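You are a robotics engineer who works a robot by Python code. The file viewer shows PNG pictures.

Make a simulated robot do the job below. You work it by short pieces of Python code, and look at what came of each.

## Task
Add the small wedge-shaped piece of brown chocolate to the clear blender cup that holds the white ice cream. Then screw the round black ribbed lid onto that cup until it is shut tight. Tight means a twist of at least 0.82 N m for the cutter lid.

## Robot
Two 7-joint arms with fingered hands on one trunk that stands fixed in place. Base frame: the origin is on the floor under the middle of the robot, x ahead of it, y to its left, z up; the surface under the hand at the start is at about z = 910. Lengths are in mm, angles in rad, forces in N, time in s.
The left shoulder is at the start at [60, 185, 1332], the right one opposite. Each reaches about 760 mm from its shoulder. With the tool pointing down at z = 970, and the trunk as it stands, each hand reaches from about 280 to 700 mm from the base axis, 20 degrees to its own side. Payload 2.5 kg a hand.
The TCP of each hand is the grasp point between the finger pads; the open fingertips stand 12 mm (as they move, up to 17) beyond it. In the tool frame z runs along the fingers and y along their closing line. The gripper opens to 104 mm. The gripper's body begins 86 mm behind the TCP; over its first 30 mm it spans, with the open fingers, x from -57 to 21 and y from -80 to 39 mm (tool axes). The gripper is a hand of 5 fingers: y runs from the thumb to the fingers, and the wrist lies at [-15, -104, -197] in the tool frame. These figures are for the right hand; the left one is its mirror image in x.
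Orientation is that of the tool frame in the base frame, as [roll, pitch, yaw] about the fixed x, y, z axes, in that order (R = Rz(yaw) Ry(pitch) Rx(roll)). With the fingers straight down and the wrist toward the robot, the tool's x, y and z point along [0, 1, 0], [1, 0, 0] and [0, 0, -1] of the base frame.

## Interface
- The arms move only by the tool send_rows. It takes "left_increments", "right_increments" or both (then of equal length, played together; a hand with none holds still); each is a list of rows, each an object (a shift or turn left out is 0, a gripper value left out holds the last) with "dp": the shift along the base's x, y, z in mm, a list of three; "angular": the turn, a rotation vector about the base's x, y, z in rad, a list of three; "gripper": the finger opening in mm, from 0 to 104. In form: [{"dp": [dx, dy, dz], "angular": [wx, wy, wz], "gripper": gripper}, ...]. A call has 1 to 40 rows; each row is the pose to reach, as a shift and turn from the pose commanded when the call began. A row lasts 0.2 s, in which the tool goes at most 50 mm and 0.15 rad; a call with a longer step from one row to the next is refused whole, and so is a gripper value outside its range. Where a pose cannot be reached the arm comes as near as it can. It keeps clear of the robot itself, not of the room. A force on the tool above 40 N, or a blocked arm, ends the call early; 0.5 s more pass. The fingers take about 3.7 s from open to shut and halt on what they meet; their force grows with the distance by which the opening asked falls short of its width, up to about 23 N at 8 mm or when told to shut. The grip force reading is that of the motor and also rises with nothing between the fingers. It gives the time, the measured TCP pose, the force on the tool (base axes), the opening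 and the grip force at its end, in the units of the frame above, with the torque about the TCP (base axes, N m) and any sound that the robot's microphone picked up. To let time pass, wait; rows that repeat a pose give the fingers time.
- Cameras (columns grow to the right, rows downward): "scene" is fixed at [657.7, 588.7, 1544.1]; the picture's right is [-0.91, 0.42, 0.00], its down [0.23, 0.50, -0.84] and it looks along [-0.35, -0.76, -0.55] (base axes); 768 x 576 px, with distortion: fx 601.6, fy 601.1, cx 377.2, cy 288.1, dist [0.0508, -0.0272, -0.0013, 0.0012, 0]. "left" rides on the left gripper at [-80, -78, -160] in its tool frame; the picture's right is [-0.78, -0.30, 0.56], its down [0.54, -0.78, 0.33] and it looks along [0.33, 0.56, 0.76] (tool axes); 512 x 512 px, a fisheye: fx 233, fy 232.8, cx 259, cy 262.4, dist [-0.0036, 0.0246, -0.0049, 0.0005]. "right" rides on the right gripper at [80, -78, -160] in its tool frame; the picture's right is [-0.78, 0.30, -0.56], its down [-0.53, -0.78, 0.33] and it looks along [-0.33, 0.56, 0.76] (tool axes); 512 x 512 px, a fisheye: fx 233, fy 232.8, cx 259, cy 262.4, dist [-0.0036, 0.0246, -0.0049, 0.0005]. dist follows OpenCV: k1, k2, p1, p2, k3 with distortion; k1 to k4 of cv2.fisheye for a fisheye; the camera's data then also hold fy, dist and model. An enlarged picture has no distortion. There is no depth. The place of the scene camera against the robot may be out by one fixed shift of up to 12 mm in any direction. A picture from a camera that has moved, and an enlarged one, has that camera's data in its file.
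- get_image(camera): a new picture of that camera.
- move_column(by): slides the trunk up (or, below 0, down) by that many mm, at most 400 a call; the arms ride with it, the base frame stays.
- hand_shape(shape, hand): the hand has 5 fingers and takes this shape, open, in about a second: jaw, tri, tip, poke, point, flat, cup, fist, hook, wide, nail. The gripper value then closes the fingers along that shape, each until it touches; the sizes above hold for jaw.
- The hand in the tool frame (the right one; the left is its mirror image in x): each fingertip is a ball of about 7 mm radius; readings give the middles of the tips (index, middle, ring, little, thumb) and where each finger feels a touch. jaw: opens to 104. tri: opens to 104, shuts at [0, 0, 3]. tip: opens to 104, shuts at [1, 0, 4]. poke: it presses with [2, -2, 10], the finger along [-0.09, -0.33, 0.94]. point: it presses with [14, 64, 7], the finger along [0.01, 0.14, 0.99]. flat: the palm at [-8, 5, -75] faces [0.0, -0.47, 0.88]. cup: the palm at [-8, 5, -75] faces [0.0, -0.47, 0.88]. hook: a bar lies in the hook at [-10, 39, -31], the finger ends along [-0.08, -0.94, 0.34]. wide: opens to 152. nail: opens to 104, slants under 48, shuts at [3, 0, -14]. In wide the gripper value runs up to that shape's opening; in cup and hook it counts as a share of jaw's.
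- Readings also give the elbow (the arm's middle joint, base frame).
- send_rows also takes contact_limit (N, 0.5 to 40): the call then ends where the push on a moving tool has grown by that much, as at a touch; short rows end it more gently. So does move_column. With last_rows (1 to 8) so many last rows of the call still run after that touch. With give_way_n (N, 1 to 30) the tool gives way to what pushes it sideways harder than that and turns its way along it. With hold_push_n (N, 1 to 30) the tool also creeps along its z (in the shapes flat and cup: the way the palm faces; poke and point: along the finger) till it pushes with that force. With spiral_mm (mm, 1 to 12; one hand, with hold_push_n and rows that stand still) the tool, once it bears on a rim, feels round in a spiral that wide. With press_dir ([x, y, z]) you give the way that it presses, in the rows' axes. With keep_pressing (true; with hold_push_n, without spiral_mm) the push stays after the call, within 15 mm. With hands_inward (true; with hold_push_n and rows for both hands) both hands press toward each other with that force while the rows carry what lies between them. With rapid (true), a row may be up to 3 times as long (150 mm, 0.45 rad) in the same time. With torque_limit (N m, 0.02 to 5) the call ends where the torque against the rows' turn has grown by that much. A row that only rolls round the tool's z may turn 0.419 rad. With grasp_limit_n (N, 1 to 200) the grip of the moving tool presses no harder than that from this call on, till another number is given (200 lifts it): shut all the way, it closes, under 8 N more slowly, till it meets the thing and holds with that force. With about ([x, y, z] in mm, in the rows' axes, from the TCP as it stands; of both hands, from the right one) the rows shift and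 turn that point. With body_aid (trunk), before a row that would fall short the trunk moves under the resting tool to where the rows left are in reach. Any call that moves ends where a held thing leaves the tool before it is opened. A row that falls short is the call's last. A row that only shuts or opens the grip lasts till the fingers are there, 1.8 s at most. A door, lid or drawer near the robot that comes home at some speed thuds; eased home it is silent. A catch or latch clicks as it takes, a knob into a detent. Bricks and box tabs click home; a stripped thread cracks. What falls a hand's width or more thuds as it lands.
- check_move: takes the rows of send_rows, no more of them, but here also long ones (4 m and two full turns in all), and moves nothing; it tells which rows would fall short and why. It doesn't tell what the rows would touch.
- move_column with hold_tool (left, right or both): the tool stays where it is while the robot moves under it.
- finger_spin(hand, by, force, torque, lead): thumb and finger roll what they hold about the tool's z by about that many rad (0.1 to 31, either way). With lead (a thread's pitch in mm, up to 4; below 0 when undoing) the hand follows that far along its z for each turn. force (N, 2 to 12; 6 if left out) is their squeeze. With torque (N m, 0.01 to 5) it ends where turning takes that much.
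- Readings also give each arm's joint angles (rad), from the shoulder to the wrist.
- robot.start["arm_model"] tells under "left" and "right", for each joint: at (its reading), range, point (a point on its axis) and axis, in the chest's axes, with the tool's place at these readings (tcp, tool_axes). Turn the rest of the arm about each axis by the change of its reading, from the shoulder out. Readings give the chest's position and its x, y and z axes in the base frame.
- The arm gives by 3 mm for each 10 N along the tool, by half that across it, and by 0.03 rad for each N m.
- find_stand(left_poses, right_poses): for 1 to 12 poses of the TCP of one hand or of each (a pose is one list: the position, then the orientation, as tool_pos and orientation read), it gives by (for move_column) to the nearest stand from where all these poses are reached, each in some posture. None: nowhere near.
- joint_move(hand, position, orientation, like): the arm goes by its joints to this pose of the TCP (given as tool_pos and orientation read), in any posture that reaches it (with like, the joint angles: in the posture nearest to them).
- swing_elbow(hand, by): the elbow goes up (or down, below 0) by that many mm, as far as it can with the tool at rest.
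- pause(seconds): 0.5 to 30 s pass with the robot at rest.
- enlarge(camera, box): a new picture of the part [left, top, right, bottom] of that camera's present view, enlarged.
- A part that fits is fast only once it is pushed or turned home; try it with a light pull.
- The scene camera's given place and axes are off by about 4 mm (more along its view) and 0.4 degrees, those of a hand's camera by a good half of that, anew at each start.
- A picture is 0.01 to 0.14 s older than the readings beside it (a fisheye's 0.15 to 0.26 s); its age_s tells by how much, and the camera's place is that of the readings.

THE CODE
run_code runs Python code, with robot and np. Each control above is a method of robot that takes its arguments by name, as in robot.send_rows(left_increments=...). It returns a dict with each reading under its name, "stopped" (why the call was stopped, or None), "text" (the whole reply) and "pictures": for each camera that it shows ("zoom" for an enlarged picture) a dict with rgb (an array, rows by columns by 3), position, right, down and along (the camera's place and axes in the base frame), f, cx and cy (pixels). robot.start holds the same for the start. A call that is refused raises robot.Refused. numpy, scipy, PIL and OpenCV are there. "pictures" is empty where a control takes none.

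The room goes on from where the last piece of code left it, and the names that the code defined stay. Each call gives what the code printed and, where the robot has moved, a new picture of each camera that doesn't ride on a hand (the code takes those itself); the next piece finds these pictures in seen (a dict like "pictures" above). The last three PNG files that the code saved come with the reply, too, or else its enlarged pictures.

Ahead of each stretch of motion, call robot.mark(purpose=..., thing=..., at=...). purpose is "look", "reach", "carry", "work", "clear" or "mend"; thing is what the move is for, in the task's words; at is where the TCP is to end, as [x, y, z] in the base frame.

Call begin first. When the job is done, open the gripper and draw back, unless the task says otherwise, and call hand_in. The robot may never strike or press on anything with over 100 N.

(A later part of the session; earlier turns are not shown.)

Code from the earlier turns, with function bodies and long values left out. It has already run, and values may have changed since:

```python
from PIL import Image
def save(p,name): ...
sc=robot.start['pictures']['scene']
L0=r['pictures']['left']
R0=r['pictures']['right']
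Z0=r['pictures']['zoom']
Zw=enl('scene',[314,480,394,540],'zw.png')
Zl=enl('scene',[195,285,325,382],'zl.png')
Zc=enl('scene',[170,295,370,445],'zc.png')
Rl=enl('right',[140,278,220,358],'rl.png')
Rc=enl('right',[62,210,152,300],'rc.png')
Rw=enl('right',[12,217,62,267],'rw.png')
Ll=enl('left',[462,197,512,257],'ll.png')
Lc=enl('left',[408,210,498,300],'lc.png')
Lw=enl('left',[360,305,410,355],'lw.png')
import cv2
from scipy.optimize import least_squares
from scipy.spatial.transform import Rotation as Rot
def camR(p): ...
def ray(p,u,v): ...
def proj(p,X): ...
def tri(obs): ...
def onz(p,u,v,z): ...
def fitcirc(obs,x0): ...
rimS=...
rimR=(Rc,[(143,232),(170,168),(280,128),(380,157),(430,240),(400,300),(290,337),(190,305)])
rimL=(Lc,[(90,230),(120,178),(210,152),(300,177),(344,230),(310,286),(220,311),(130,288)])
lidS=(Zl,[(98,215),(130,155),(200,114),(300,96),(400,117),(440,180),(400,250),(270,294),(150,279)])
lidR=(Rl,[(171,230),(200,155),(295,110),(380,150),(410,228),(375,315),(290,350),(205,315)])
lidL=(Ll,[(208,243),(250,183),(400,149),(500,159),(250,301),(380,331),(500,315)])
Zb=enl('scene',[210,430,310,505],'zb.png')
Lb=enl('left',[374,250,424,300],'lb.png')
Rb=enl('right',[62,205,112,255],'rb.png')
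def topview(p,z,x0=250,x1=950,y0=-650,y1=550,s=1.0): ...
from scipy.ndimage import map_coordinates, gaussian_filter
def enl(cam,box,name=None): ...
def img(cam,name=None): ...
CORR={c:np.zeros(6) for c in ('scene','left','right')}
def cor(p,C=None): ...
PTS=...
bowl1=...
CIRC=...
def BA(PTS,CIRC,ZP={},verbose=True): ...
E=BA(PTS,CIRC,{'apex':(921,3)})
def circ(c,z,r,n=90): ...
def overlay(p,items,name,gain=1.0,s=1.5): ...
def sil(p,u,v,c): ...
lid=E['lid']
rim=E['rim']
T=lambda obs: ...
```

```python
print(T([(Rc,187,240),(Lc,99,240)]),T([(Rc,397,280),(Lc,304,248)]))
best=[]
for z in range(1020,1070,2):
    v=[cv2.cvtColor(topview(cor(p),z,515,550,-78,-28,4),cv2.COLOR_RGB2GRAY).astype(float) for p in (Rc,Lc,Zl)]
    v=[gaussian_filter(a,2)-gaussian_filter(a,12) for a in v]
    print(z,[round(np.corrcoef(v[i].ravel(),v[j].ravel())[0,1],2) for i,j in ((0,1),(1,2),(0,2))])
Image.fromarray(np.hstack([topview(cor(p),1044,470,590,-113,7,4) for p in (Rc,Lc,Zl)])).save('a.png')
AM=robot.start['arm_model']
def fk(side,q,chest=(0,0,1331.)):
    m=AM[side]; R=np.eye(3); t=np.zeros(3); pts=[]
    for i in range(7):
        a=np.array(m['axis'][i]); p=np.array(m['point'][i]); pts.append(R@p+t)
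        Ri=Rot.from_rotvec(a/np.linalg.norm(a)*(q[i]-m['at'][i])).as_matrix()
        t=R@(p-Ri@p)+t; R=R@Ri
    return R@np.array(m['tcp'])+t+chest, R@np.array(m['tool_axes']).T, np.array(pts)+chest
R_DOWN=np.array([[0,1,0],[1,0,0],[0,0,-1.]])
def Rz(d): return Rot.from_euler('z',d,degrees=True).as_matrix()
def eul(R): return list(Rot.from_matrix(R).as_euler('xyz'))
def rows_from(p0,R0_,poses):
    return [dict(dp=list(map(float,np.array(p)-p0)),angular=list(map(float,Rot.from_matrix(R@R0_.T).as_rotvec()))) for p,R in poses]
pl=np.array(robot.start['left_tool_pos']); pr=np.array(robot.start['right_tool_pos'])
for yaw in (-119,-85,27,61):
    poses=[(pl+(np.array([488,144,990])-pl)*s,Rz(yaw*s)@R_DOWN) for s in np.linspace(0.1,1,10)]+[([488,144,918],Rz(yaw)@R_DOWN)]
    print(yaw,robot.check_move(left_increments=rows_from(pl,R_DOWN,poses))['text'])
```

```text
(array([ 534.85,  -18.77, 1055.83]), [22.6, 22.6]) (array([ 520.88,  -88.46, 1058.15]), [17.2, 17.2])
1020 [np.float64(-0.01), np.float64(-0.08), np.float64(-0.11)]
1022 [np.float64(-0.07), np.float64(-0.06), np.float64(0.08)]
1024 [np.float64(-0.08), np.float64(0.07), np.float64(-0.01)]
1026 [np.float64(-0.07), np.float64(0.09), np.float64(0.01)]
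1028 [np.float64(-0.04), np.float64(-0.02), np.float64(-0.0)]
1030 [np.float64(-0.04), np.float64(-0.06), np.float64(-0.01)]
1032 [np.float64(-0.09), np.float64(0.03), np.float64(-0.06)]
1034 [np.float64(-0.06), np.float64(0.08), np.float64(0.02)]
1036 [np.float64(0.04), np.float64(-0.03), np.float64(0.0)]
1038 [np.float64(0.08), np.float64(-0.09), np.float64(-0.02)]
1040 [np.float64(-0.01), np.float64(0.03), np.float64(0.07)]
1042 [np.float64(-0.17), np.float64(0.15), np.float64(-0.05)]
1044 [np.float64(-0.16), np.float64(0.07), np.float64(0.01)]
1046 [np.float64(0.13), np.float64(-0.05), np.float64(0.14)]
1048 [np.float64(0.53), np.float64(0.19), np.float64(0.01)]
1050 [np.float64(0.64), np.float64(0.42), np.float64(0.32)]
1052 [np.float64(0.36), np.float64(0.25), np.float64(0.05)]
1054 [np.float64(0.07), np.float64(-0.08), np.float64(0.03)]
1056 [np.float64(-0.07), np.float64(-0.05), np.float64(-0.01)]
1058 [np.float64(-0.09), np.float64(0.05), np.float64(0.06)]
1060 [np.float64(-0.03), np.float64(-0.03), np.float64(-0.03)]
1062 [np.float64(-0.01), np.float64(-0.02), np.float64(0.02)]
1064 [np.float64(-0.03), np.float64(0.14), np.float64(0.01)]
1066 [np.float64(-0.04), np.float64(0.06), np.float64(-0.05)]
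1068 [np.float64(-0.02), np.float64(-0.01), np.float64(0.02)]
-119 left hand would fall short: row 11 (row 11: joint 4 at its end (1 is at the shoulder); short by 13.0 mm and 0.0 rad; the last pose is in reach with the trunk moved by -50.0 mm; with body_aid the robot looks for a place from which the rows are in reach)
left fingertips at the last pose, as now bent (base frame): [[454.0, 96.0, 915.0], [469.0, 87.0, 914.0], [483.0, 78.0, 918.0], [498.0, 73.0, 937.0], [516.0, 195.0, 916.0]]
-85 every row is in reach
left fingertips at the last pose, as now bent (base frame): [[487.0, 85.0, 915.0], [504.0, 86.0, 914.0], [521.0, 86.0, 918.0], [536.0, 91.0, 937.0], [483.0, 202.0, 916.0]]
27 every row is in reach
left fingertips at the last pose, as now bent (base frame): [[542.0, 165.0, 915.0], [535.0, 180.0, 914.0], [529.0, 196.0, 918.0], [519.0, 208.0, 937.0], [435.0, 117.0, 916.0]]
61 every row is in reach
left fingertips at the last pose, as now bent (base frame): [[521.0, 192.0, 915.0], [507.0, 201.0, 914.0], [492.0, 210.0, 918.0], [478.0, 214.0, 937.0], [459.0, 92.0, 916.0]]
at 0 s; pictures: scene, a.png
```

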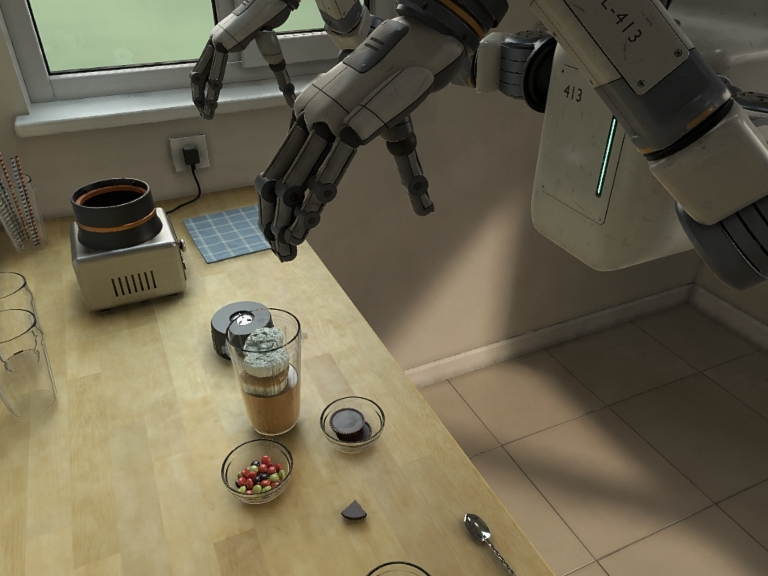

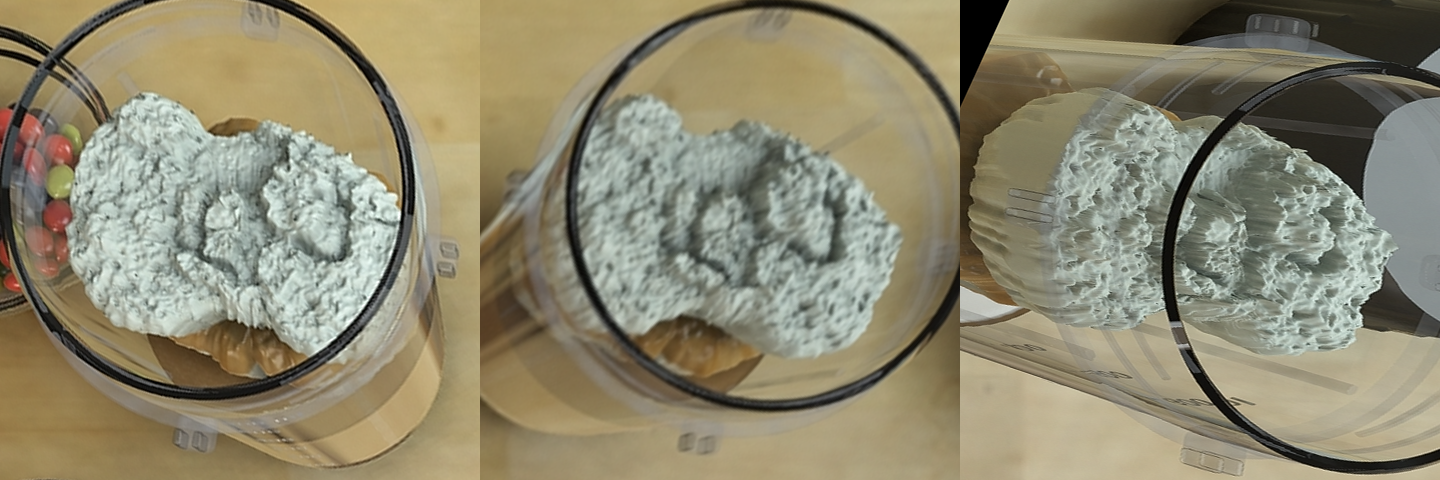

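```python
print('apex bottom',sil(Rw,318,305,E['apex']),sil(Rw,305,297,E['apex']))
def brief(t): return '\n'.join(l[:420] for l in t.split('\n') if 'fingertips' not in l)
for y0,y1 in ((150,-60),(120,-90),(90,-120),(60,-150)):
    poses=[(pr+(np.array([525,-252,1010])-pr)*s,Rz(y0*0.6*s)@R_DOWN) for s in np.linspace(0.2,1,5)]+[([525,-252,940],Rz(y0*.6)@R_DOWN),([525,-252,1130],Rz(y0*.8)@R_DOWN),([531,-53,1130],Rz(y0)@R_DOWN)]
    ys=list(range(y0,y1-1,-15))
    poses+=[([531,-53,1090],Rz(y)@R_DOWN) for y in ys]
    print(y0,y1,dict(zip(range(9,40),ys)));print(brief(robot.check_move(right_increments=rows_from(pr,R_DOWN,poses))['text']))
def Rside(az,tilt):
    z=np.array([np.cos(np.radians(az))*np.cos(np.radians(tilt)),np.sin(np.radians(az))*np.cos(np.radians(tilt)),-np.sin(np.radians(tilt))])
    y=np.array([-np.sin(np.radians(az)),np.cos(np.radians(az)),0]); return np.c_[np.cross(y,z),y,z]
from scipy.spatial.transform import Slerp
def slerp(Ra,Rb,s): return Rot.from_rotvec(s*Rot.from_matrix(Rb@Ra.T).as_rotvec()).as_matrix()@Ra
for az,tilt in ((-90,15),(-75,15),(-60,15),(-90,30),(-105,20)):
    Rs=Rside(az,tilt); g=np.array([531,-53,1012.]); a=np.array([531,-53,1110.]); b=g-100*Rs[:,2]
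    poses=[([488,144,918],Rz(27)@R_DOWN),([500,100,1110],Rz(15)@R_DOWN),(a,R_DOWN)]+[(a+(b-a)*s,slerp(R_DOWN,Rs,s)) for s in np.linspace(.2,1,5)]+[(g,Rs)]
    print(az,tilt,robot.check_move(left_increments=rows_from(pl,R_DOWN,poses))['text'])
```

```text
apex bottom (1.0, 911.1) (0.2, 921.3)
150 -60 {9: 150, 10: 135, 11: 120, 12: 105, 13: 90, 14: 75, 15: 60, 16: 45, 17: 30, 18: 15, 19: 0, 20: -15, 21: -30, 22: -45, 23: -60}
right hand would fall short: row 2, 3, 4, 5, 6, 7, 8, 9, 10, 11, 12, 13, 14, 15, 16 (row 2: joint 7 at its end (1 is at the shoulder); short by 29.0 mm and 0.157 rad; another posture of the arm reaches the last pose; with body_aid the robot looks for a place from which the rows are in reach)
120 -90 {9: 120, 10: 105, 11: 90, 12: 75, 13: 60, 14: 45, 15: 30, 16: 15, 17: 0, 18: -15, 19: -30, 20: -45, 21: -60, 22: -75, 23: -90}
right hand would fall short: row 2, 3, 4, 5, 6, 7, 8, 9, 10, 11, 12, 13, 14 (row 2: joint 7 at its end (1 is at the shoulder); short by 9.0 mm and 0.035 rad; another posture of the arm reaches the last pose; with body_aid the robot looks for a place from which the rows are in reach)
90 -120 {9: 90, 10: 75, 11: 60, 12: 45, 13: 30, 14: 15, 15: 0, 16: -15, 17: -30, 18: -45, 19: -60, 20: -75, 21: -90, 22: -105, 23: -120}
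right hand would fall short: row 3, 4, 5, 6, 7, 8, 9, 10, 11, 12, 22, 23 (row 3: joint 7 at its end (1 is at the shoulder); short by 37.0 mm and 0.105 rad; no clear posture reaches the last pose from here; it does with the tool turned by [0.454, -0.262, 0.0] rad about the base axes; with body_aid the robot looks for a place from which the rows are in reach)
60 -150 {9: 60, 10: 45, 11: 30, 12: 15, 13: 0, 14: -15, 15: -30, 16: -45, 17: -60, 18: -75, 19: -90, 20: -105, 21: -120, 22: -135, 23: -150}
right hand would fall short: row 4, 5, 6, 7, 8, 9, 10, 20, 21, 22, 23 (row 4: joint 7 at its end (1 is at the shoulder); short by 11.0 mm and 0.052 rad; no clear posture reaches the last pose from here; it does with the tool turned by [0.262, -0.454, 0.0] rad about the base axes; with body_aid the robot looks for a place from which the rows are in reach)
-90 15 every row is in reach
left fingertips at the last pose, as now bent (base frame): [[589.0, -58.0, 1017.0], [590.0, -54.0, 1000.0], [591.0, -46.0, 985.0], [588.0, -24.0, 975.0], [472.0, -55.0, 1012.0]]
-75 15 every row is in reach
left fingertips at the last pose, as now bent (base frame): [[588.0, -43.0, 1017.0], [588.0, -39.0, 1000.0], [587.0, -31.0, 985.0], [578.0, -10.0, 975.0], [474.0, -70.0, 1012.0]]
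-60 15 every row is in reach
left fingertips at the last pose, as now bent (base frame): [[583.0, -28.0, 1017.0], [582.0, -25.0, 1000.0], [579.0, -17.0, 985.0], [565.0, 1.0, 975.0], [481.0, -84.0, 1012.0]]
-90 30 every row is in reach
left fingertips at the last pose, as now bent (base frame): [[589.0, -59.0, 1016.0], [590.0, -51.0, 1001.0], [591.0, -39.0, 988.0], [588.0, -15.0, 984.0], [472.0, -55.0, 1011.0]]
-105 20 every row is in reach
left fingertips at the last pose, as now bent (base frame): [[586.0, -73.0, 1017.0], [588.0, -69.0, 1000.0], [591.0, -60.0, 986.0], [594.0, -37.0, 978.0], [473.0, -40.0, 1011.0]]
at 0 s; pictures: scene
```

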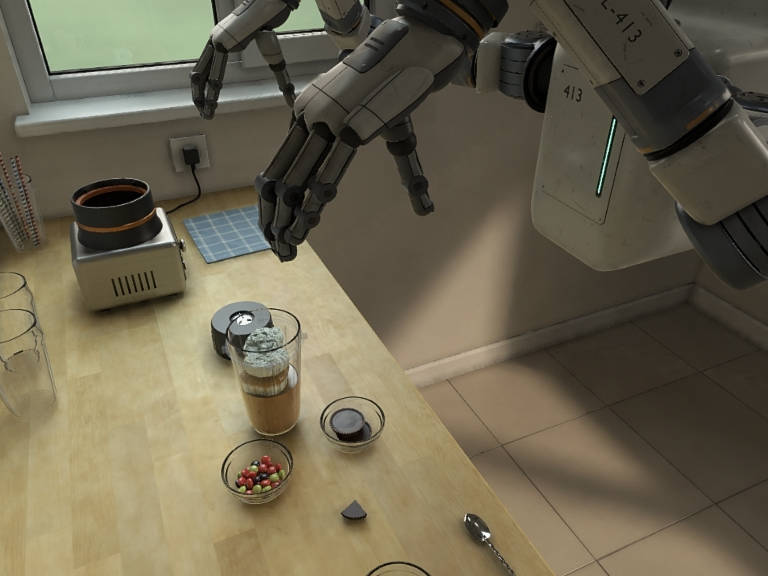

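```python
def ik(side,p,R,q0,w=0.5,chest=(0,0,1331.)):
    rg=np.array(AM[side]['range']); q0=np.clip(q0,rg[:,0]+.031,rg[:,1]-.031)
    def res(q):
        P,Rr,_=fk(side,q,chest); return np.r_[P-p,200*Rot.from_matrix(Rr@R.T).as_rotvec(),w*(q-q0)]
    s=least_squares(res,q0,bounds=(rg[:,0]+.03,rg[:,1]-.03)); return s.x,np.linalg.norm(s.fun[:6])
qA=np.array(robot.start['right_joint angles']); qB=qA.copy(); qB[4]+=np.pi; qB[5]*=-1; qB[6]+=np.pi
for nm,q0 in (('A',qA),('B',qB)):
    qc,_=ik('right',np.array([531,-53,1090.]),R_DOWN,q0)
    for sg in (1,-1):
        q=qc
        for y in range(0,sg*166,sg*15):
            q,e=ik('right',np.array([531,-53,1090.]),Rz(y)@R_DOWN,q); print(nm,y,q,round(e,1),fk('right',q)[2][3].round())
            if e>5: break
```

```text
A 0 [ 1.15  0.45 -1.17  1.66 -2.51  1.48 -2.09] 0.0 [ 292. -285. 1235.]
A 15 [ 1.14  0.52 -1.15  1.66 -2.37  1.32 -2.37] 0.0 [ 285. -303. 1237.]
A 30 [ 1.14  0.56 -1.12  1.61 -2.19  1.19 -2.71] 0.0 [ 281. -313. 1240.]
A 45 [ 1.67  0.6  -1.87  1.52 -1.58  0.69 -2.97] 0.6 [ 293. -322. 1347.]
A 60 [ 1.86  0.55 -2.17  1.63 -1.57  0.46 -2.97] 37.2 [ 292. -312. 1388.]
A 0 [ 1.15  0.45 -1.17  1.66 -2.51  1.48 -2.09] 0.0 [ 292. -285. 1235.]
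A -15 [ 1.15  0.36 -1.17  1.61 -2.6   1.66 -1.86] 0.0 [ 300. -262. 1233.]
A -30 [ 1.16  0.26 -1.17  1.51 -2.66  1.81 -1.66] 0.0 [ 307. -235. 1232.]
A -45 [ 1.17  0.15 -1.16  1.37 -2.7   1.94 -1.48] 0.0 [ 312. -207. 1234.]
A -60 [ 1.3   0.08 -1.31  1.19 -2.51  1.98 -1.19] 0.0 [ 322. -187. 1265.]
A -75 [ 1.41 -0.02 -1.46  0.96 -2.29  1.98 -0.97] 0.0 [ 326. -160. 1290.]
A -90 [ 1.46 -0.16 -1.52  0.64 -2.17  1.98 -0.85] 0.0 [ 322. -122. 1302.]
A -105 [ 1.48 -0.37 -1.55  0.17 -2.11  1.93 -0.84] 5.8 [ 303.  -68. 1309.]
B 0 [ 1.15  0.45 -1.17  1.66  0.64 -1.48  1.05] 0.0 [ 292. -285. 1235.]
B 15 [ 1.14  0.52 -1.15  1.66  0.77 -1.32  0.77] 0.0 [ 285. -303. 1237.]
B 30 [ 1.14  0.56 -1.12  1.61  0.95 -1.19  0.43] 0.0 [ 281. -312. 1240.]
B 45 [ 1.14  0.56 -1.09  1.51  1.16 -1.13  0.04] 0.0 [ 281. -313. 1241.]
B 60 [ 1.15  0.52 -1.04  1.37  1.36 -1.17 -0.36] 0.0 [ 286. -304. 1241.]
B 75 [ 1.18  0.45 -1.    1.19  1.51 -1.28 -0.74] 0.0 [ 296. -286. 1244.]
B 90 [ 1.23  0.34 -0.99  0.96  1.61 -1.43 -1.09] 0.0 [ 309. -260. 1254.]
B 105 [ 1.32  0.2  -1.    0.64  1.65 -1.6  -1.45] 0.0 [ 322. -221. 1274.]
B 120 [ 1.46 -0.03 -1.08  0.15  1.67 -1.73 -1.9 ] 6.0 [ 329. -161. 1309.]
B 0 [ 1.15  0.45 -1.17  1.66  0.64 -1.48  1.05] 0.0 [ 292. -285. 1235.]
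B -15 [ 1.15  0.36 -1.17  1.61  0.54 -1.65  1.28] 0.0 [ 300. -262. 1233.]
B -30 [ 1.16  0.26 -1.17  1.51  0.48 -1.81  1.48] 0.0 [ 307. -235. 1232.]
B -45 [ 1.17  0.15 -1.16  1.37  0.44 -1.94  1.66] 0.0 [ 312. -207. 1234.]
B -60 [ 1.3   0.08 -1.31  1.19  0.63 -1.98  1.95] 0.0 [ 322. -187. 1264.]
B -75 [ 1.41 -0.02 -1.45  0.96  0.85 -1.98  2.17] 0.0 [ 326. -159. 1290.]
B -90 [ 1.46 -0.16 -1.52  0.64  0.97 -1.98  2.29] 0.0 [ 322. -122. 1302.]
B -105 [ 1.48 -0.37 -1.57  0.17  1.05 -1.93  2.3 ] 5.8 [ 303.  -68. 1309.]
at 0 s; pictures: none, as the robot has not moved
```

```python
S=dict(robot.start)
def upd(r):
    for k,v in r.items():
        if k!='pictures': S[k]=v
    return r
def pose(h): return np.array(S[h+'_tool_pos'],float),Rot.from_euler('xyz',S[h+'_orientation']).as_matrix()
def show(r,h):
    print('stopped:',r['stopped'])
    o='right' if h=='left' else 'left' if h=='right' else '@@'
    print('\n'.join(l for l in r['text'].split('\n') if not l.startswith(o) and not l.startswith('chest a')))
def bez(P,s):
    P=[np.array(p,float) for p in P]
    while len(P)>1: P=[a+(b-a)*s for a,b in zip(P,P[1:])]
    return P[0]
def ease(t): return 0.5-0.5*np.cos(np.pi*t)
def path(h,ctrl,R1,n,g=None,rs=(0,1)):
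    p0,Ra=pose(h); poses=[]
    for i in range(1,n+1):
        t=i/n; s=ease(t); u=np.clip((t-rs[0])/(rs[1]-rs[0]),0,1)
        poses.append((bez([p0]+list(ctrl),s),slerp(Ra,Ra if R1 is None else R1,0.5*u+0.5*ease(u))))
    rows=rows_from(p0,Ra,poses)
    if g is not None:
        for r_ in rows: r_['gripper']=float(g)
    return rows
def send(h,rows,**kw):
    r=upd(robot.send_rows(**{h+'_increments':rows},**kw)); show(r,h); return r
ap,wa,wb=E['apex'],E['wa'],E['wb']
aA=np.degrees(np.arctan2(*(wa-ap)[[1,0]])); aB=np.degrees(np.arctan2(*(wb-ap)[[1,0]])); print(aA,aB,np.linalg.norm(wa-ap),np.linalg.norm(wb-ap))
robot.mark(purpose='reach',thing='wedge-shaped piece of brown chocolate',at=[489,145,921])
r=upd(robot.hand_shape(shape='tip',hand='left')); show(r,'left')
r=send('left',path('left',[[489,145,1100],[489,145,965]],Rz(27)@R_DOWN,16,g=44))
```

```text
23.702012609492638 99.53560261648674 26.574097127408816 26.088311809332698
stopped: None
clock: 0.9
left_tool_pos: [509.2, 208.9, 1348.9]
left_orientation: [-3.141, 0.0, 1.569]
left_contact_force: [-0.3, 0.3, -0.4]
left_ft_torque: [0.02, 0.0, 0.0]
left_finger_gap: 98.4
left_grasp_force: 0.1
left_shape: tip
left_fingertips: [[0.5, 58.1, 1.7], [9.0, -2.9, -43.1], [25.2, -6.7, -51.8], [37.1, -8.5, -55.1], [0.1, -59.0, 1.6]]
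left_joint angles: [1.669, 0.731, -0.873, 1.545, 1.148, -1.847, 0.613]
left_elbow: [265.1, 352.8, 1365.3]
trunk travel left (down, up): [-727.0, 213.0]
chest position: [-0.1, 0.5, 1330.8]
stopped: None
clock: 4.5
left_tool_pos: [488.7, 146.1, 964.6]
left_orientation: [3.139, 0.001, 2.048]
left_contact_force: [0.7, 0.2, 0.2]
left_ft_torque: [0.01, -0.01, 0.02]
left_finger_gap: 44.7
left_grasp_force: 0.0
left_shape: tip
left_fingertips: [[-0.3, 28.4, 3.7], [8.8, -3.1, -47.0], [25.3, -7.9, -54.9], [36.0, -8.5, -62.2], [-0.3, -29.8, 3.6]]
left_joint angles: [0.904, 0.618, -1.316, 1.709, 0.372, -1.478, 1.576]
left_elbow: [246.8, 324.8, 1191.3]
left joints allow a turn about the tool's z of: [1.222, -1.745]
trunk travel left (down, up): [-727.0, 213.0]
chest position: [-0.1, 0.5, 1330.3]
at 4 s; pictures: scene
```

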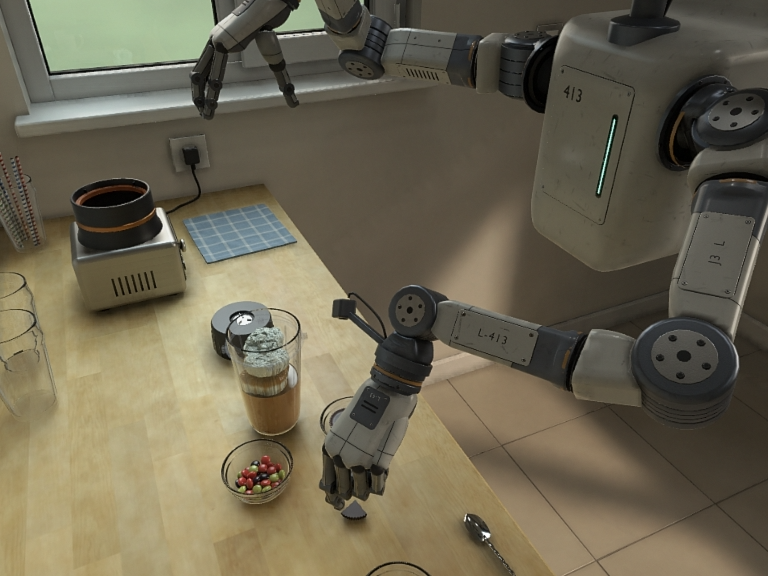

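```python
L1=img('left','l1.png')
def enl_at(cam,base,X,half,name=None):
    u,v=proj(cor(base),X)[0]; H,W=base['rgb'].shape[:2]; hx=half*W/H
    u=np.clip(u,hx,W-hx); v=np.clip(v,half,H-half)
    return enl(cam,[u-hx,v-half,u+hx,v+half],name)
L1w=enl_at('left',L1,[489,145,940],60,'l1w.png')
Z1=enl_at('scene',sc,[489,145,945],45,'z1.png')
P1=pose('left'); F1=np.array(S['left_fingertips'])
tips=P1[0]+F1@P1[1].T
print(tips, proj(cor(L1w),tips[[0,4]]),proj(cor(Z1),tips[[0,4]]))
print(proj(cor(L1w),[ap,wa,wb]))
```

```text
[[ 514.08  158.88  960.97]
 [ 481.77  152.48 1011.58]
 [ 469.91  164.93 1019.45]
 [ 464.44  174.16 1026.74]
 [ 462.38  132.15  960.92]] [[156.91 109.56]
 [241.56 351.61]] [[280.75 334.71]
 [482.16 131.48]]
[[334.18 281.59]
 [297.79 181.5 ]
 [237.75 296.52]]
at 4 s; pictures: l1.png, l1w.png, z1.png
```

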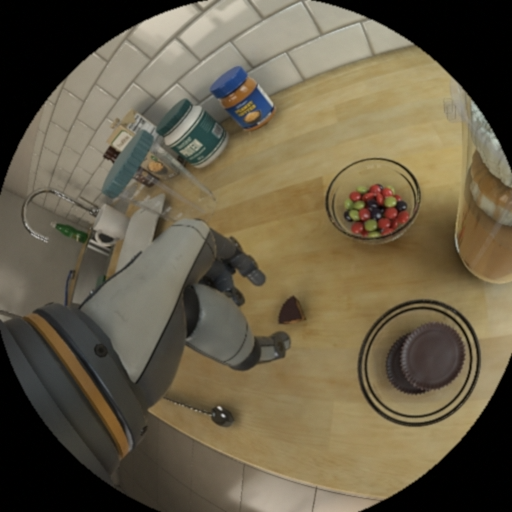

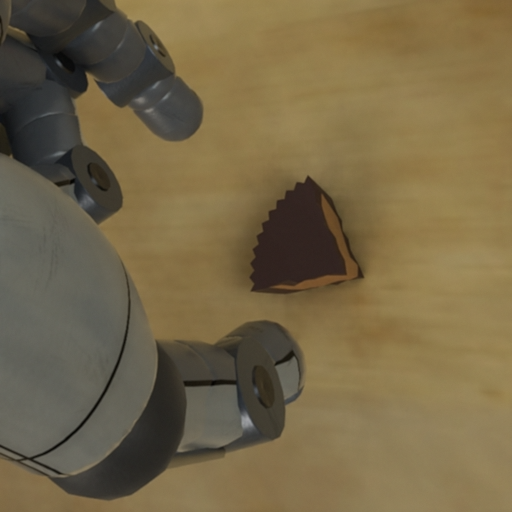

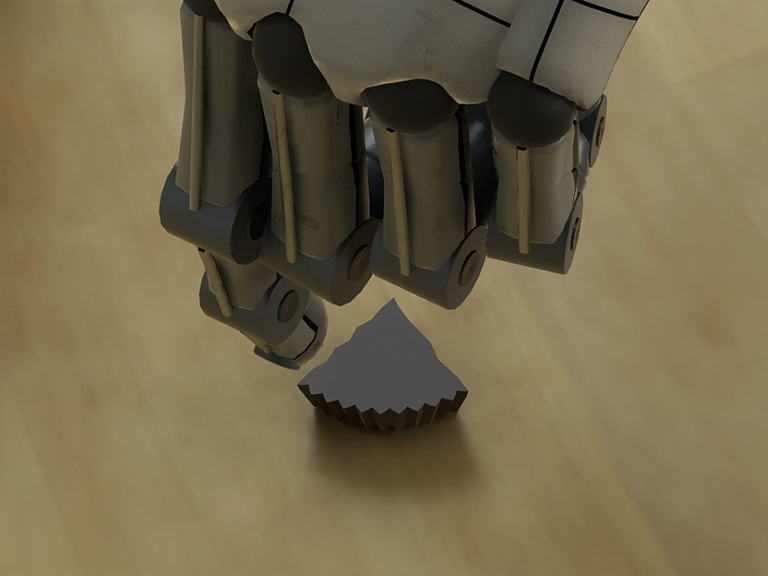

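```python
L1b=enl_at('left',L1,[580,52,930],55,'l1b.png')
R1=img('right')
PR1=pose('right'); tipsR=PR1[0]+np.array(S['right_fingertips'])@PR1[1].T
R1t=enl_at('right',R1,PR1[0],80,'r1t.png')
Z1t=enl_at('scene',sc,PR1[0],48,'z1t.png')
print(proj(cor(L1b),[E['c%d'%i] for i in range(1,7)]))
print(proj(cor(R1t),tipsR),proj(cor(Z1t),tipsR))
```

```text
[[323.57 324.68]
 [269.56 270.78]
 [180.46 361.1 ]
 [157.91 324.09]
 [180.36 260.66]
 [190.49 395.42]]
[[291.34  77.31]
 [328.3  104.72]
 [369.21 122.16]
 [436.77 134.18]
 [185.24 440.66]] [[129.96 343.03]
 [112.21 325.41]
 [ 89.42 288.78]
 [ 78.3  180.7 ]
 [632.91 265.01]]
at 4 s; pictures: l1b.png, r1t.png, z1t.png
```

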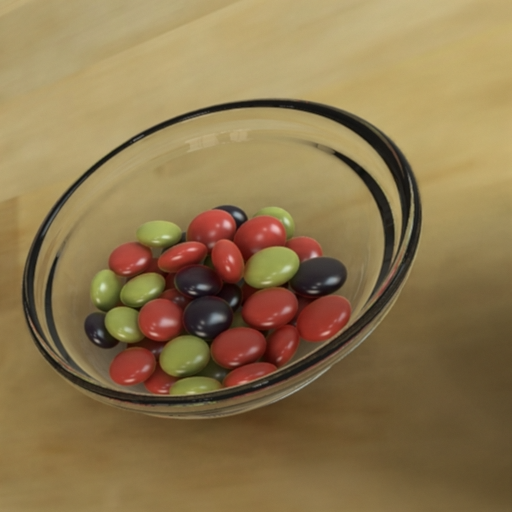

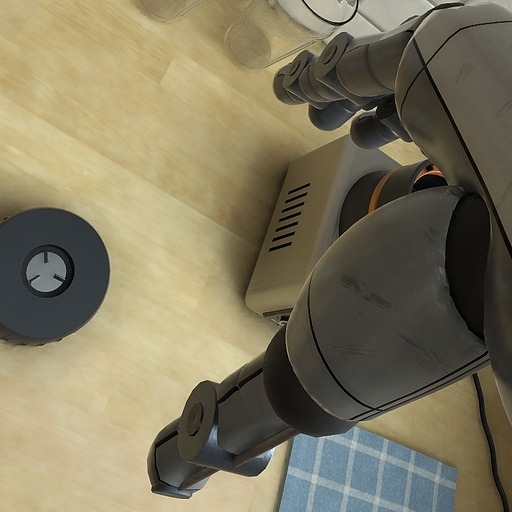

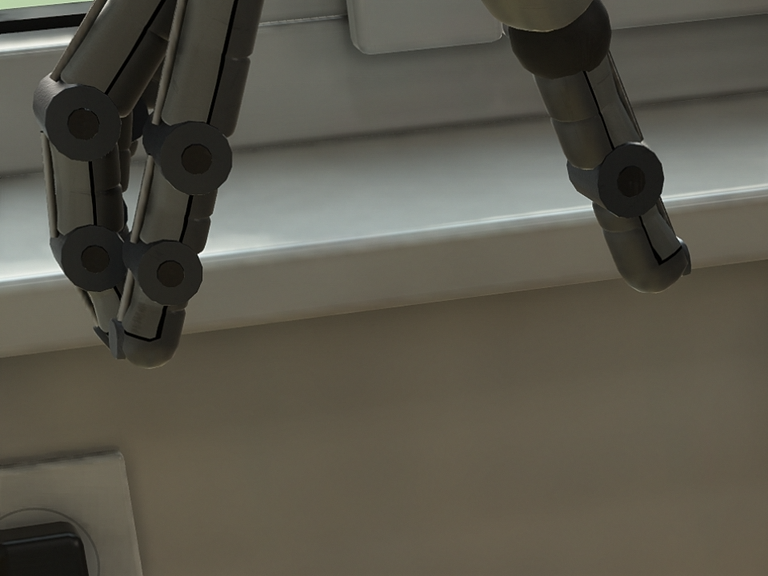

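```python
KP=[(L1w,173,111,tips[0]),(L1w,265,362,tips[4]),(Z1,290,327,tips[0]),(R1t,294,85,tipsR[0]),(R1t,329,111,tipsR[1]),(R1t,370,130,tipsR[2]),(R1t,181,460,tipsR[4]),(Z1t,149,338,tipsR[0]),(Z1t,650,258,tipsR[4])]
PTS['apex'].append((L1w,347,275)); PTS['wa'].append((L1w,309,176)); PTS['wb'].append((L1w,250,291))
for k,uv in zip(range(1,7),[(324,318),(272,267),(185,357),(161,320),(183,257)]): PTS['c%d'%k].append((L1b,)+uv)
PTS['apexb']=[(Rw,318,305),(L1w,364,277)]
bowl1.append((L1b,[(22,290),(60,200),(150,127),(275,98),(380,130),(422,215),(380,315),(190,404),(70,378)]))
def BA(PTS,CIRC,ZP={},verbose=True):
    cams=['scene','left','right']; pn=list(PTS); cn=list(CIRC)
    x0=np.r_[np.concatenate([CORR[c] for c in cams]),np.concatenate([tri([(cor(p),u,v) for p,u,v in PTS[k]])[0] for k in pn]),np.concatenate([CIRC[k][1] for k in cn])]
    sig=np.r_[[7,7,9],[.007]*3,[2.5,2.5,3.5],[.005]*3,[2.5,2.5,3.5],[.005]*3]
    def res(x):
        C={c:x[6*i:6*i+6] for i,c in enumerate(cams)}; out=list(x[:18]/sig); cache={}
        def cc(p):
            if id(p) not in cache: cache[id(p)]=cor(p,C)
            return cache[id(p)]
        for p,u,v,X in KP:
            q=cc(p); s=(1.2 if p['cam']=='scene' else 0.7)*p['f']/((X-q['position'])@q['along']); out+=list((proj(q,X)[0]-[u,v])/s)
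        for i,k in enumerate(pn):
            X=x[18+3*i:21+3*i]
            for p,u,v in PTS[k]:
                q=cc(p); d=np.linalg.norm(X-q['position']); s=np.hypot(1.0,(0.5+0.0007*d)*p['f']/((X-q['position'])@q['along']))
                out+=list((proj(q,X)[0]-[u,v])/s)
            if k in ZP: out.append((X[2]-ZP[k][0])/ZP[k][1])
        o=18+3*len(pn)
        for i,k in enumerate(cn):
            c=x[o+4*i:o+4*i+4]
            for p,pts in CIRC[k][0]:
                q=cc(p)
                for u,v in pts:
                    w=onz(q,u,v,c[2]); out.append((np.hypot(*(w[:2]-c[:2]))-c[3])/1.0)
        return np.array(out)
    s=least_squares(res,x0,x_scale=np.r_[sig,np.ones(len(x0)-18)],loss='soft_l1')
    sd=np.sqrt(np.diag(np.linalg.inv(s.jac.T@s.jac))); x=s.x
    for i,c in enumerate(cams):
        CORR[c]=x[6*i:6*i+6]; print(c,CORR[c][:3],np.degrees(CORR[c][3:]))
    out={}
    for i,k in enumerate(pn):
        out[k]=x[18+3*i:21+3*i]
        if verbose and not k.startswith('c'): print(k,out[k],sd[18+3*i:21+3*i])
    o=18+3*len(pn)
    for i,k in enumerate(cn):
        out[k]=x[o+4*i:o+4*i+4]; print(k,out[k],sd[o+4*i:o+4*i+4])
    print('rms',np.sqrt(np.mean(s.fun**2)),'max',np.abs(s.fun).max(),'kp',s.fun[18:18+2*len(KP)])
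    return out
E=BA(PTS,CIRC,{'apexb':(910,3)})
for k,uv in (('apex',(347,275)),('wa',(309,176)),('wb',(250,291))): print(k,onz(cor(L1w),*uv,E[k][2]))
```

```text
scene [-4.37 -3.15 -5.93] [-0.17  0.2   0.2 ]
left [-2.97 -0.29  4.19] [0.02 0.24 0.01]
right [ 1.29 -1.78  1.37] [-0.31  0.11  0.03]
apex [484.12 133.75 919.55] [0.79 1.05 1.92]
wa [508.52 144.64 919.96] [0.83 1.04 1.82]
wb [479.64 159.6  920.16] [0.81 1.12 1.85]
apexb [484.89 133.09 910.27] [0.92 1.63 2.96]
rim [ 535.36  -51.17 1074.     48.46] [0.65 0.67 1.1  0.24]
lid [ 529.35 -249.97  961.77   48.13] [1.06 0.93 1.85 0.29]
bowl1 [585.28  55.19 947.83  44.36] [0.85 0.77 1.47 0.26]
rms 0.48756075979409835 max 2.212475085522499 kp [ 0.08  1.18 -1.14 -0.83  0.32 -1.94 -1.15 -0.03  0.06  0.8   0.3   0.09
  0.61 -1.04 -0.1  -0.24 -0.33  0.4 ]
apex [484.04 133.25 919.55]
wa [508.42 144.23 919.96]
wb [479.45 159.21 920.16]
at 4 s; pictures: none, as the robot has not moved
```

```python
robot.mark(purpose='reach',thing='wedge-shaped piece of brown chocolate',at=[491,149,921])
c0=np.array([489,145,965.]); off=pose('left')[0]-c0
tg=np.array([491,149,0])-off*np.array([1,1,0])
rows=[dict(dp=[float((tg[0]-c0[0])*min(1,(i+1)/2)),float((tg[1]-c0[1])*min(1,(i+1)/2)),z-965.]) for i,z in enumerate([955,945,935,929,926,924,922.5,921,919.5,918])]
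r=send('left',rows,contact_limit=2.5)
L2=img('left'); L2w=enl_at('left',L2,[491,149,918],55,'l2w.png')
Z2=enl_at('scene',sc,[491,149,925],40,'z2.png')
```

```text
stopped: stopped in row 10 (left hand): the force on the tool changed by as much as was asked; the commanded pose now lies on the row's line, as far along as the tool got
clock: 7.7
left_tool_pos: [491.4, 148.3, 921.7]
left_orientation: [3.139, 0.0, 2.046]
left_contact_force: [-0.8, -1.3, 0.7]
left_ft_torque: [0.0, -0.02, 0.0]
left_finger_gap: 45.0
left_grasp_force: 0.1
left_shape: tip
left_fingertips: [[-0.3, 28.4, 3.7], [8.8, -3.1, -47.0], [25.3, -7.9, -54.9], [36.0, -8.5, -62.2], [-0.3, -29.8, 3.6]]
left_touch: [[-3.5, 32.0, 12.5], -, -, -, -]
left_joint angles: [0.836, 0.579, -1.339, 1.59, 0.3, -1.367, 1.597]
left_elbow: [237.8, 315.6, 1177.6]
left joints allow a turn about the tool's z of: [1.047, -1.571]
trunk travel left (down, up): [-727.0, 213.0]
chest position: [0.4, -0.2, 1331.6]
stopped in row 10 (left hand): the force on the tool changed by as much as was asked; the commanded pose now lies on the row's line, as far along as the tool got
at 8 s; pictures: scene, l2w.png, z2.png
```

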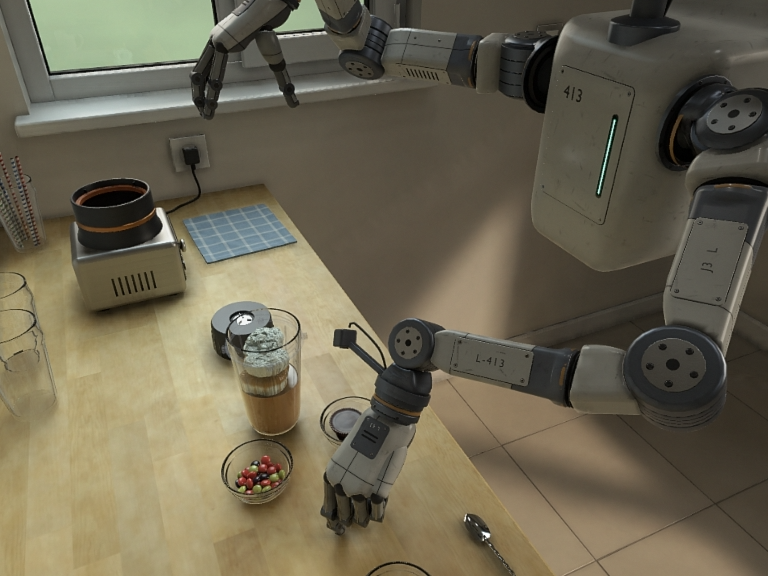

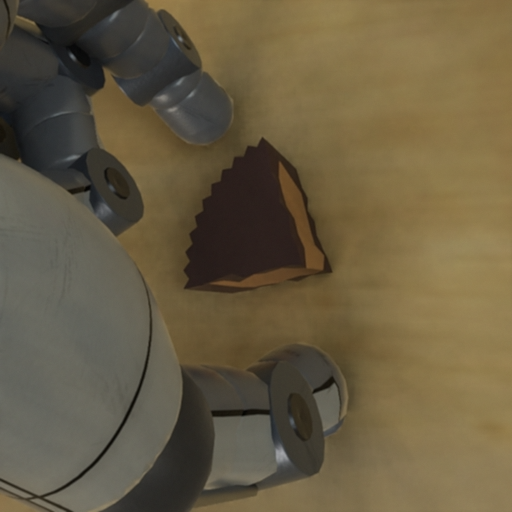

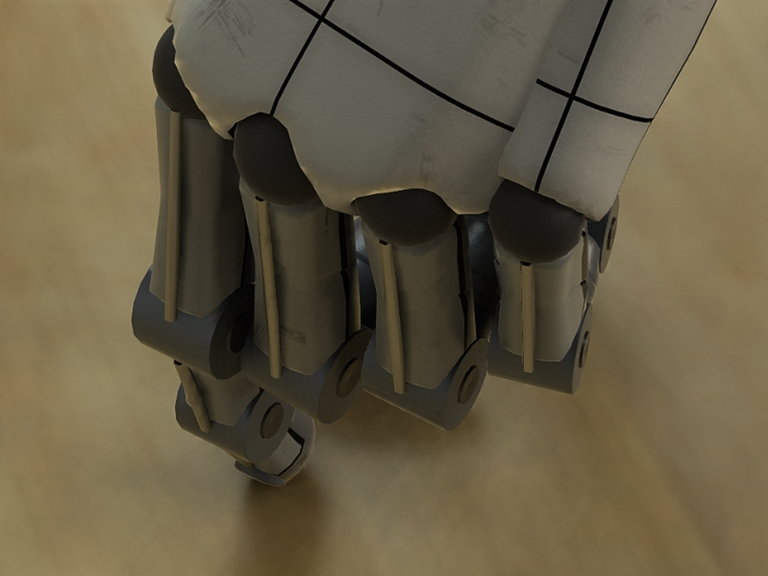

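```python
r=send('left',[dict(gripper=0.0),dict(gripper=0.0)],grasp_limit_n=5,hold_push_n=1.5)
L3=img('left'); L3w=enl_at('left',L3,[491,149,918],55,'l3w.png')
```

```text
stopped: None
clock: 12.2
left_tool_pos: [491.1, 148.5, 921.7]
left_orientation: [3.141, 0.0, 2.046]
left_contact_force: [-0.3, 0.4, 2.0]
left_mean force: [-0.4, 0.01, 2.01]
left_ft_torque: [0.01, 0.0, -0.01]
left_finger_gap: 0.0
left_grasp_force: 5.0
left_shape: tip
left_fingertips: [[-2.2, 3.1, 4.0], [8.8, -2.9, -55.5], [25.5, -5.0, -64.8], [36.5, -6.1, -69.5], [-0.1, -7.1, 2.9]]
left_joint angles: [0.834, 0.581, -1.337, 1.59, 0.302, -1.367, 1.595]
left_elbow: [237.8, 315.6, 1177.6]
left joints allow a turn about the tool's z of: [1.047, -1.571]
trunk travel left (down, up): [-727.0, 213.0]
chest position: [0.3, -0.3, 1331.7]
at 12 s; pictures: scene, l3w.png
```

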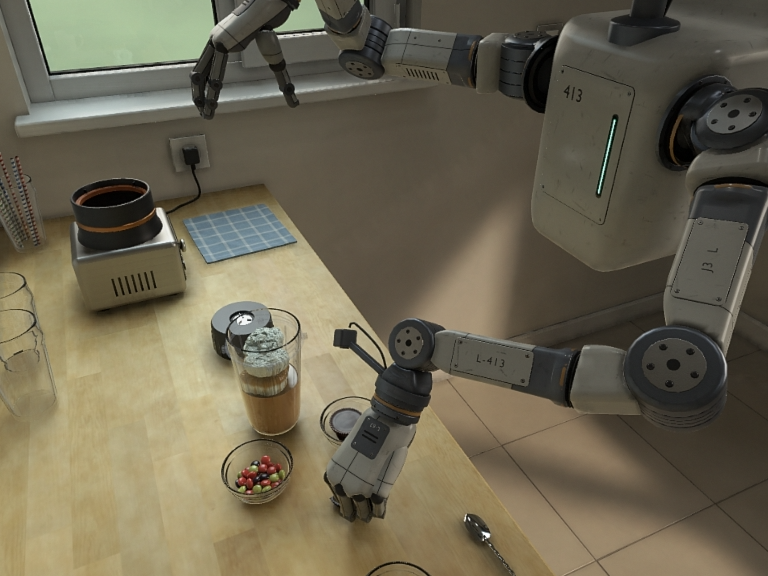

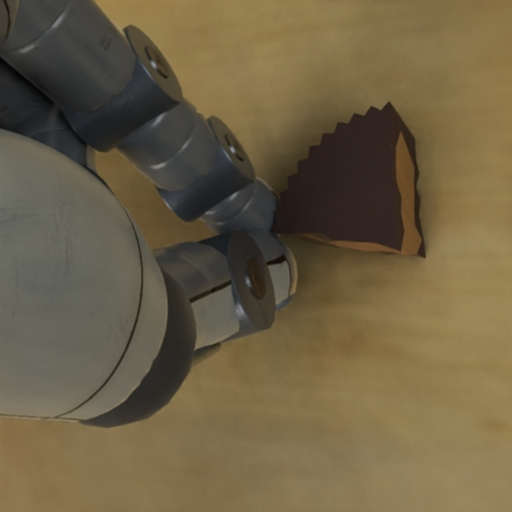

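```python
W=np.array([onz(cor(L3w),u,v,919.6)[:2] for u,v in ((401,250),(389,101),(272,233))])
W2=np.array([onz(cor(L2w),u,v,919.6)[:2] for u,v in ((306,267),(263,137),(184,288))])
def winfo(W): 
    a=[np.degrees(np.arctan2(*(W[i]-W[0])[::-1])) for i in (1,2)]; print(W,a,[np.linalg.norm(W[i]-W[0]) for i in (1,2)]); return a
winfo(W2); aA,aB=winfo(W)
def hull(n,R=26.,ang=76.):
    t=np.radians(np.linspace(0,ang,n)); return np.r_[[[0,0]],np.c_[R*np.cos(t),R*np.sin(t)]]
def dense(P): return np.concatenate([np.linspace(P[i],P[(i+1)%len(P)],120 if np.linalg.norm(P[i]-P[(i+1)%len(P)])>8 else 15) for i in range(len(P))])
def stopv(Q,x,r,sg):
    d=r*r-(Q[:,0]-x)**2; m=d>0
    return np.max(sg*Q[m,1]+np.sqrt(d[m]))*sg if m.any() else np.nan
def table(xi,xm,xt,n,r=7.):
    D=dense(hull(n))
    for phi in range(-40,16,5):
        Q0=D@Rz(phi)[:2,:2].T; best=None
        for s in np.arange(-20,0,.25):
            Q=Q0+[s,0]; v1,v2,vt=stopv(Q,xi,r,1),stopv(Q,xm,r,1),stopv(Q,xt,r+.7,-1)
            if np.isnan(v1+v2+vt): continue
            w=max(v1,v2)-vt
            if abs(v1-v2)<1.5 and (best is None or abs(v1-v2)<best[-1]): best=(w,s,v1,v2,vt,abs(v1-v2))
        print(phi,np.array(best) if best else None)
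for n in (12,3,2):
    print('n',n); table(-6,11,0,n)
```

```text
[[485.55 135.17]
 [510.85 146.53]
 [481.29 162.11]] [np.float64(24.170618484753227), np.float64(98.97634979987026)] [np.float64(27.735704427551028), np.float64(27.271879630215363)]
[[488.29 116.86]
 [515.6  119.99]
 [491.55 143.1 ]] [np.float64(6.523872972041051), np.float64(82.91141280738654)] [np.float64(27.491742830407574), np.float64(26.444673166852905)]
n 12
-40 [ 40.92 -17.25  16.83  16.99 -23.94   0.16]
-35 [ 39.35 -16.5   18.4   18.23 -20.95   0.17]
-30 [ 37.64 -15.25  19.66  19.94 -17.7    0.29]
-25 [ 36.45 -14.25  21.31  21.18 -15.14   0.13]
-20 [ 35.82 -13.    22.9   22.62 -12.93   0.28]
-15 [ 35.41 -11.5   24.36  24.14 -11.05   0.22]
-10 [35.17 -9.75 25.63 25.63 -9.54  0.  ]
-5 [35.7  -8.   27.27 26.93 -8.43  0.34]
0 [36.   -6.   28.3  28.23 -7.7   0.07]
5 [36.72 -4.   29.17 29.34 -7.38  0.17]
10 [37.63 -2.25 30.18 30.2  -7.42  0.02]
15 [38.61 -0.5  30.85 30.92 -7.68  0.07]
n 3
-40 [ 40.48 -17.    16.64  16.44 -23.84   0.2 ]
-35 [ 38.53 -15.75  17.75  18.1  -20.43   0.35]
-30 [ 36.54 -14.75  19.14  19.03 -17.41   0.11]
-25 [ 35.18 -13.5   20.38  20.39 -14.79   0.01]
-20 [ 34.44 -12.25  21.78  21.63 -12.65   0.16]
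-15 [ 33.9  -10.75  23.01  23.04 -10.85   0.04]
-10 [33.96 -9.25 24.51 24.3  -9.45  0.21]
-5 [34.24 -7.5  25.86 25.63 -8.38  0.23]
0 [34.64 -5.5  26.93 26.94 -7.7   0.01]
5 [35.53 -3.5  28.1  28.06 -7.42  0.04]
10 [36.56 -1.5  28.96 29.   -7.55  0.05]
15 [38.27 -0.25 30.57 29.55 -7.7   1.02]
n 2
-40 [ 40.48 -17.    16.64  15.98 -23.84   0.67]
-35 [ 38.61 -15.5   17.53  18.36 -20.25   0.83]
-30 [ 35.74 -14.25  18.62  17.85 -17.12   0.77]
-25 [ 33.9  -12.75  19.46  19.32 -14.44   0.14]
-20 [ 32.76 -11.25  20.3   20.47 -12.29   0.17]
-15 [ 32.05  -9.75  21.2   21.47 -10.58   0.26]
-10 [31.62 -8.25 22.26 22.35 -9.27  0.08]
-5 [32.   -6.75 23.68 23.14 -8.32  0.54]
0 [32.19 -4.75 23.92 24.49 -7.7   0.57]
5 [33.27 -3.   25.8  25.29 -7.47  0.51]
10 [34.07 -0.75 25.27 26.41 -7.66  1.14]
15 None
at 12 s; pictures: none, as the robot has not moved
```

```python
PTS['apex'].append((L2w,306,267)); PTS['wa'].append((L2w,263,137)); PTS['wb'].append((L2w,184,288)); PTS['apexb'].append((L2w,332,272))
ZP={'apexb':(909.3,.5)}
E=BA(PTS,CIRC,ZP)
zt=np.mean([E[k][2] for k in ('apex','wa','wb')])
W=np.array([onz(cor(L3w),u,v,zt)[:2] for u,v in ((401,250),(389,101),(272,233))]); aA,aB=winfo(W)
Rg=Rz(aB-102)@R_DOWN; G=np.r_[W[0],0]-Rg@np.array([-10.3,-7.8,0]); print(G)
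robot.mark(purpose='mend',thing='wedge-shaped piece of brown chocolate',at=[float(G[0]),float(G[1]),922])
p0=pose('left')[0]
r=send('left',path('left',[p0+[-3,8,20],[G[0],G[1],970]],Rg,8,g=60,rs=(0.1,1))[:]) if False else None
rows=path('left',[p0+[-3,8,22],[G[0],G[1],970]],Rg,9,rs=(0.1,1))
for k in rows[3:]: k['gripper']=45.
r=send('left',rows)
r=upd(robot.hand_shape(shape='tri',hand='left')); show(r,'left')
L4=img('left'); L4w=enl_at('left',L4,[G[0],G[1],945],75,'l4w.png')
```

```text
scene [-4.99 -2.91 -5.31] [-0.2   0.17  0.21]
left [-2.84 -0.06  4.04] [-0.02  0.26  0.01]
right [ 1.48 -2.08  1.4 ] [-0.24  0.14 -0.04]
apex [484.4  133.89 920.79] [0.83 1.02 1.76]
wa [508.76 144.7  921.24] [0.88 1.02 1.71]
wb [479.99 159.72 921.51] [0.86 1.08 1.73]
apexb [485.5  134.32 909.33] [0.89 1.01 0.5 ]
rim [ 535.34  -51.08 1074.29   48.43] [0.66 0.67 1.07 0.23]
lid [ 529.13 -249.71  962.2    48.1 ] [1.04 0.93 1.81 0.29]
bowl1 [585.18  55.13 948.13  44.35] [0.85 0.77 1.42 0.26]
rms 0.5840482628524767 max 2.1813892817251244 kp [-0.01  1.06 -1.25 -1.01  0.42 -1.64 -1.23 -0.01  0.01  0.79  0.26  0.05
  0.65 -0.93 -0.11 -0.3  -0.28  0.38]
[[487.9  116.06]
 [514.95 119.15]
 [491.14 142.05]] [np.float64(6.520713882163192), np.float64(82.88865605761475)] [np.float64(27.23193186277063), np.float64(26.19534371942774)]
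[498.64 123.24   0.  ]
stopped: None
clock: 14.2
left_tool_pos: [498.3, 121.5, 969.7]
left_orientation: [-3.14, -0.003, 1.238]
left_contact_force: [-0.3, 0.5, -0.7]
left_ft_torque: [0.01, 0.02, 0.01]
left_finger_gap: 45.2
left_grasp_force: 0.1
left_shape: tip
left_fingertips: [[0.0, 29.3, 3.8], [9.4, -2.9, -46.7], [25.0, -6.2, -54.9], [37.6, -8.3, -62.0], [0.1, -29.7, 2.9]]
left_joint angles: [1.021, 0.778, -1.428, 1.688, 0.698, -0.873, 0.798]
left_elbow: [238.2, 354.7, 1225.7]
left joints allow a turn about the tool's z of: [1.745, -2.443]
trunk travel left (down, up): [-727.0, 213.0]
chest position: [0.5, -0.2, 1331.6]
stopped: None
clock: 15.1
left_tool_pos: [498.3, 121.8, 969.5]
left_orientation: [-3.141, -0.002, 1.241]
left_contact_force: [-0.7, 0.3, 0.1]
left_ft_torque: [-0.01, -0.03, -0.01]
left_finger_gap: 91.4
left_grasp_force: 0.0
left_shape: tri
left_fingertips: [[-7.7, 55.9, 3.0], [9.4, 52.7, 4.0], [25.0, -6.2, -54.9], [37.6, -8.3, -62.0], [0.6, -57.9, 2.6]]
left_joint angles: [1.021, 0.778, -1.426, 1.688, 0.696, -0.873, 0.799]
left_elbow: [238.2, 354.7, 1225.7]
trunk travel left (down, up): [-727.0, 213.0]
chest position: [0.5, -0.2, 1331.6]
at 15 s; pictures: scene, l4w.png
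```

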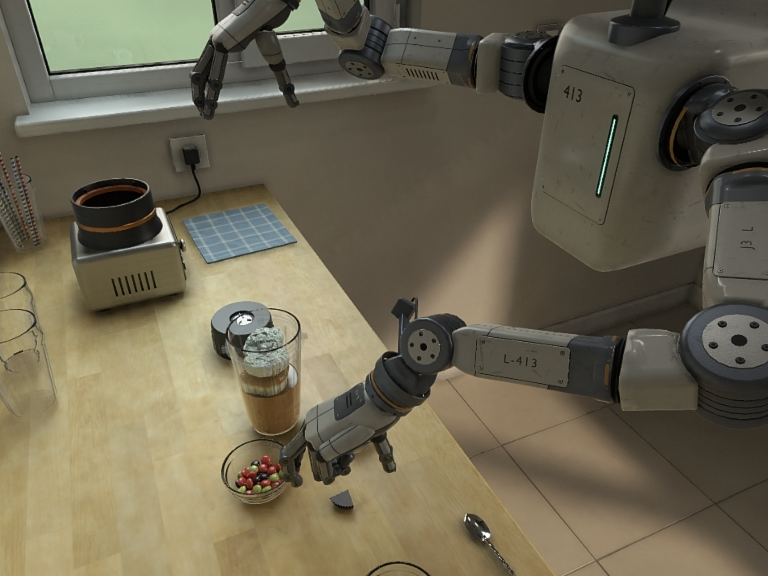

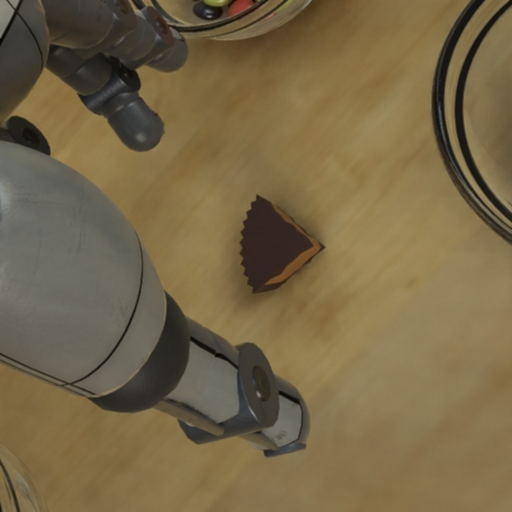

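```python
L4w=enl_at('left',L4,[G[0],G[1],918],35,'l4w.png')
Z4=enl_at('scene',sc,[G[0],G[1],918],30,'z4.png')
W3=np.c_[W,[zt]*3]
print(proj(cor(L4w),W3),proj(cor(Z4),W3))
```

```text
[[313.74 256.67]
 [184.97 144.14]
 [180.92 369.23]] [[437.62 207.33]
 [253.25 296.24]
 [490.73 367.9 ]]
at 15 s; pictures: l4w.png, z4.png
```

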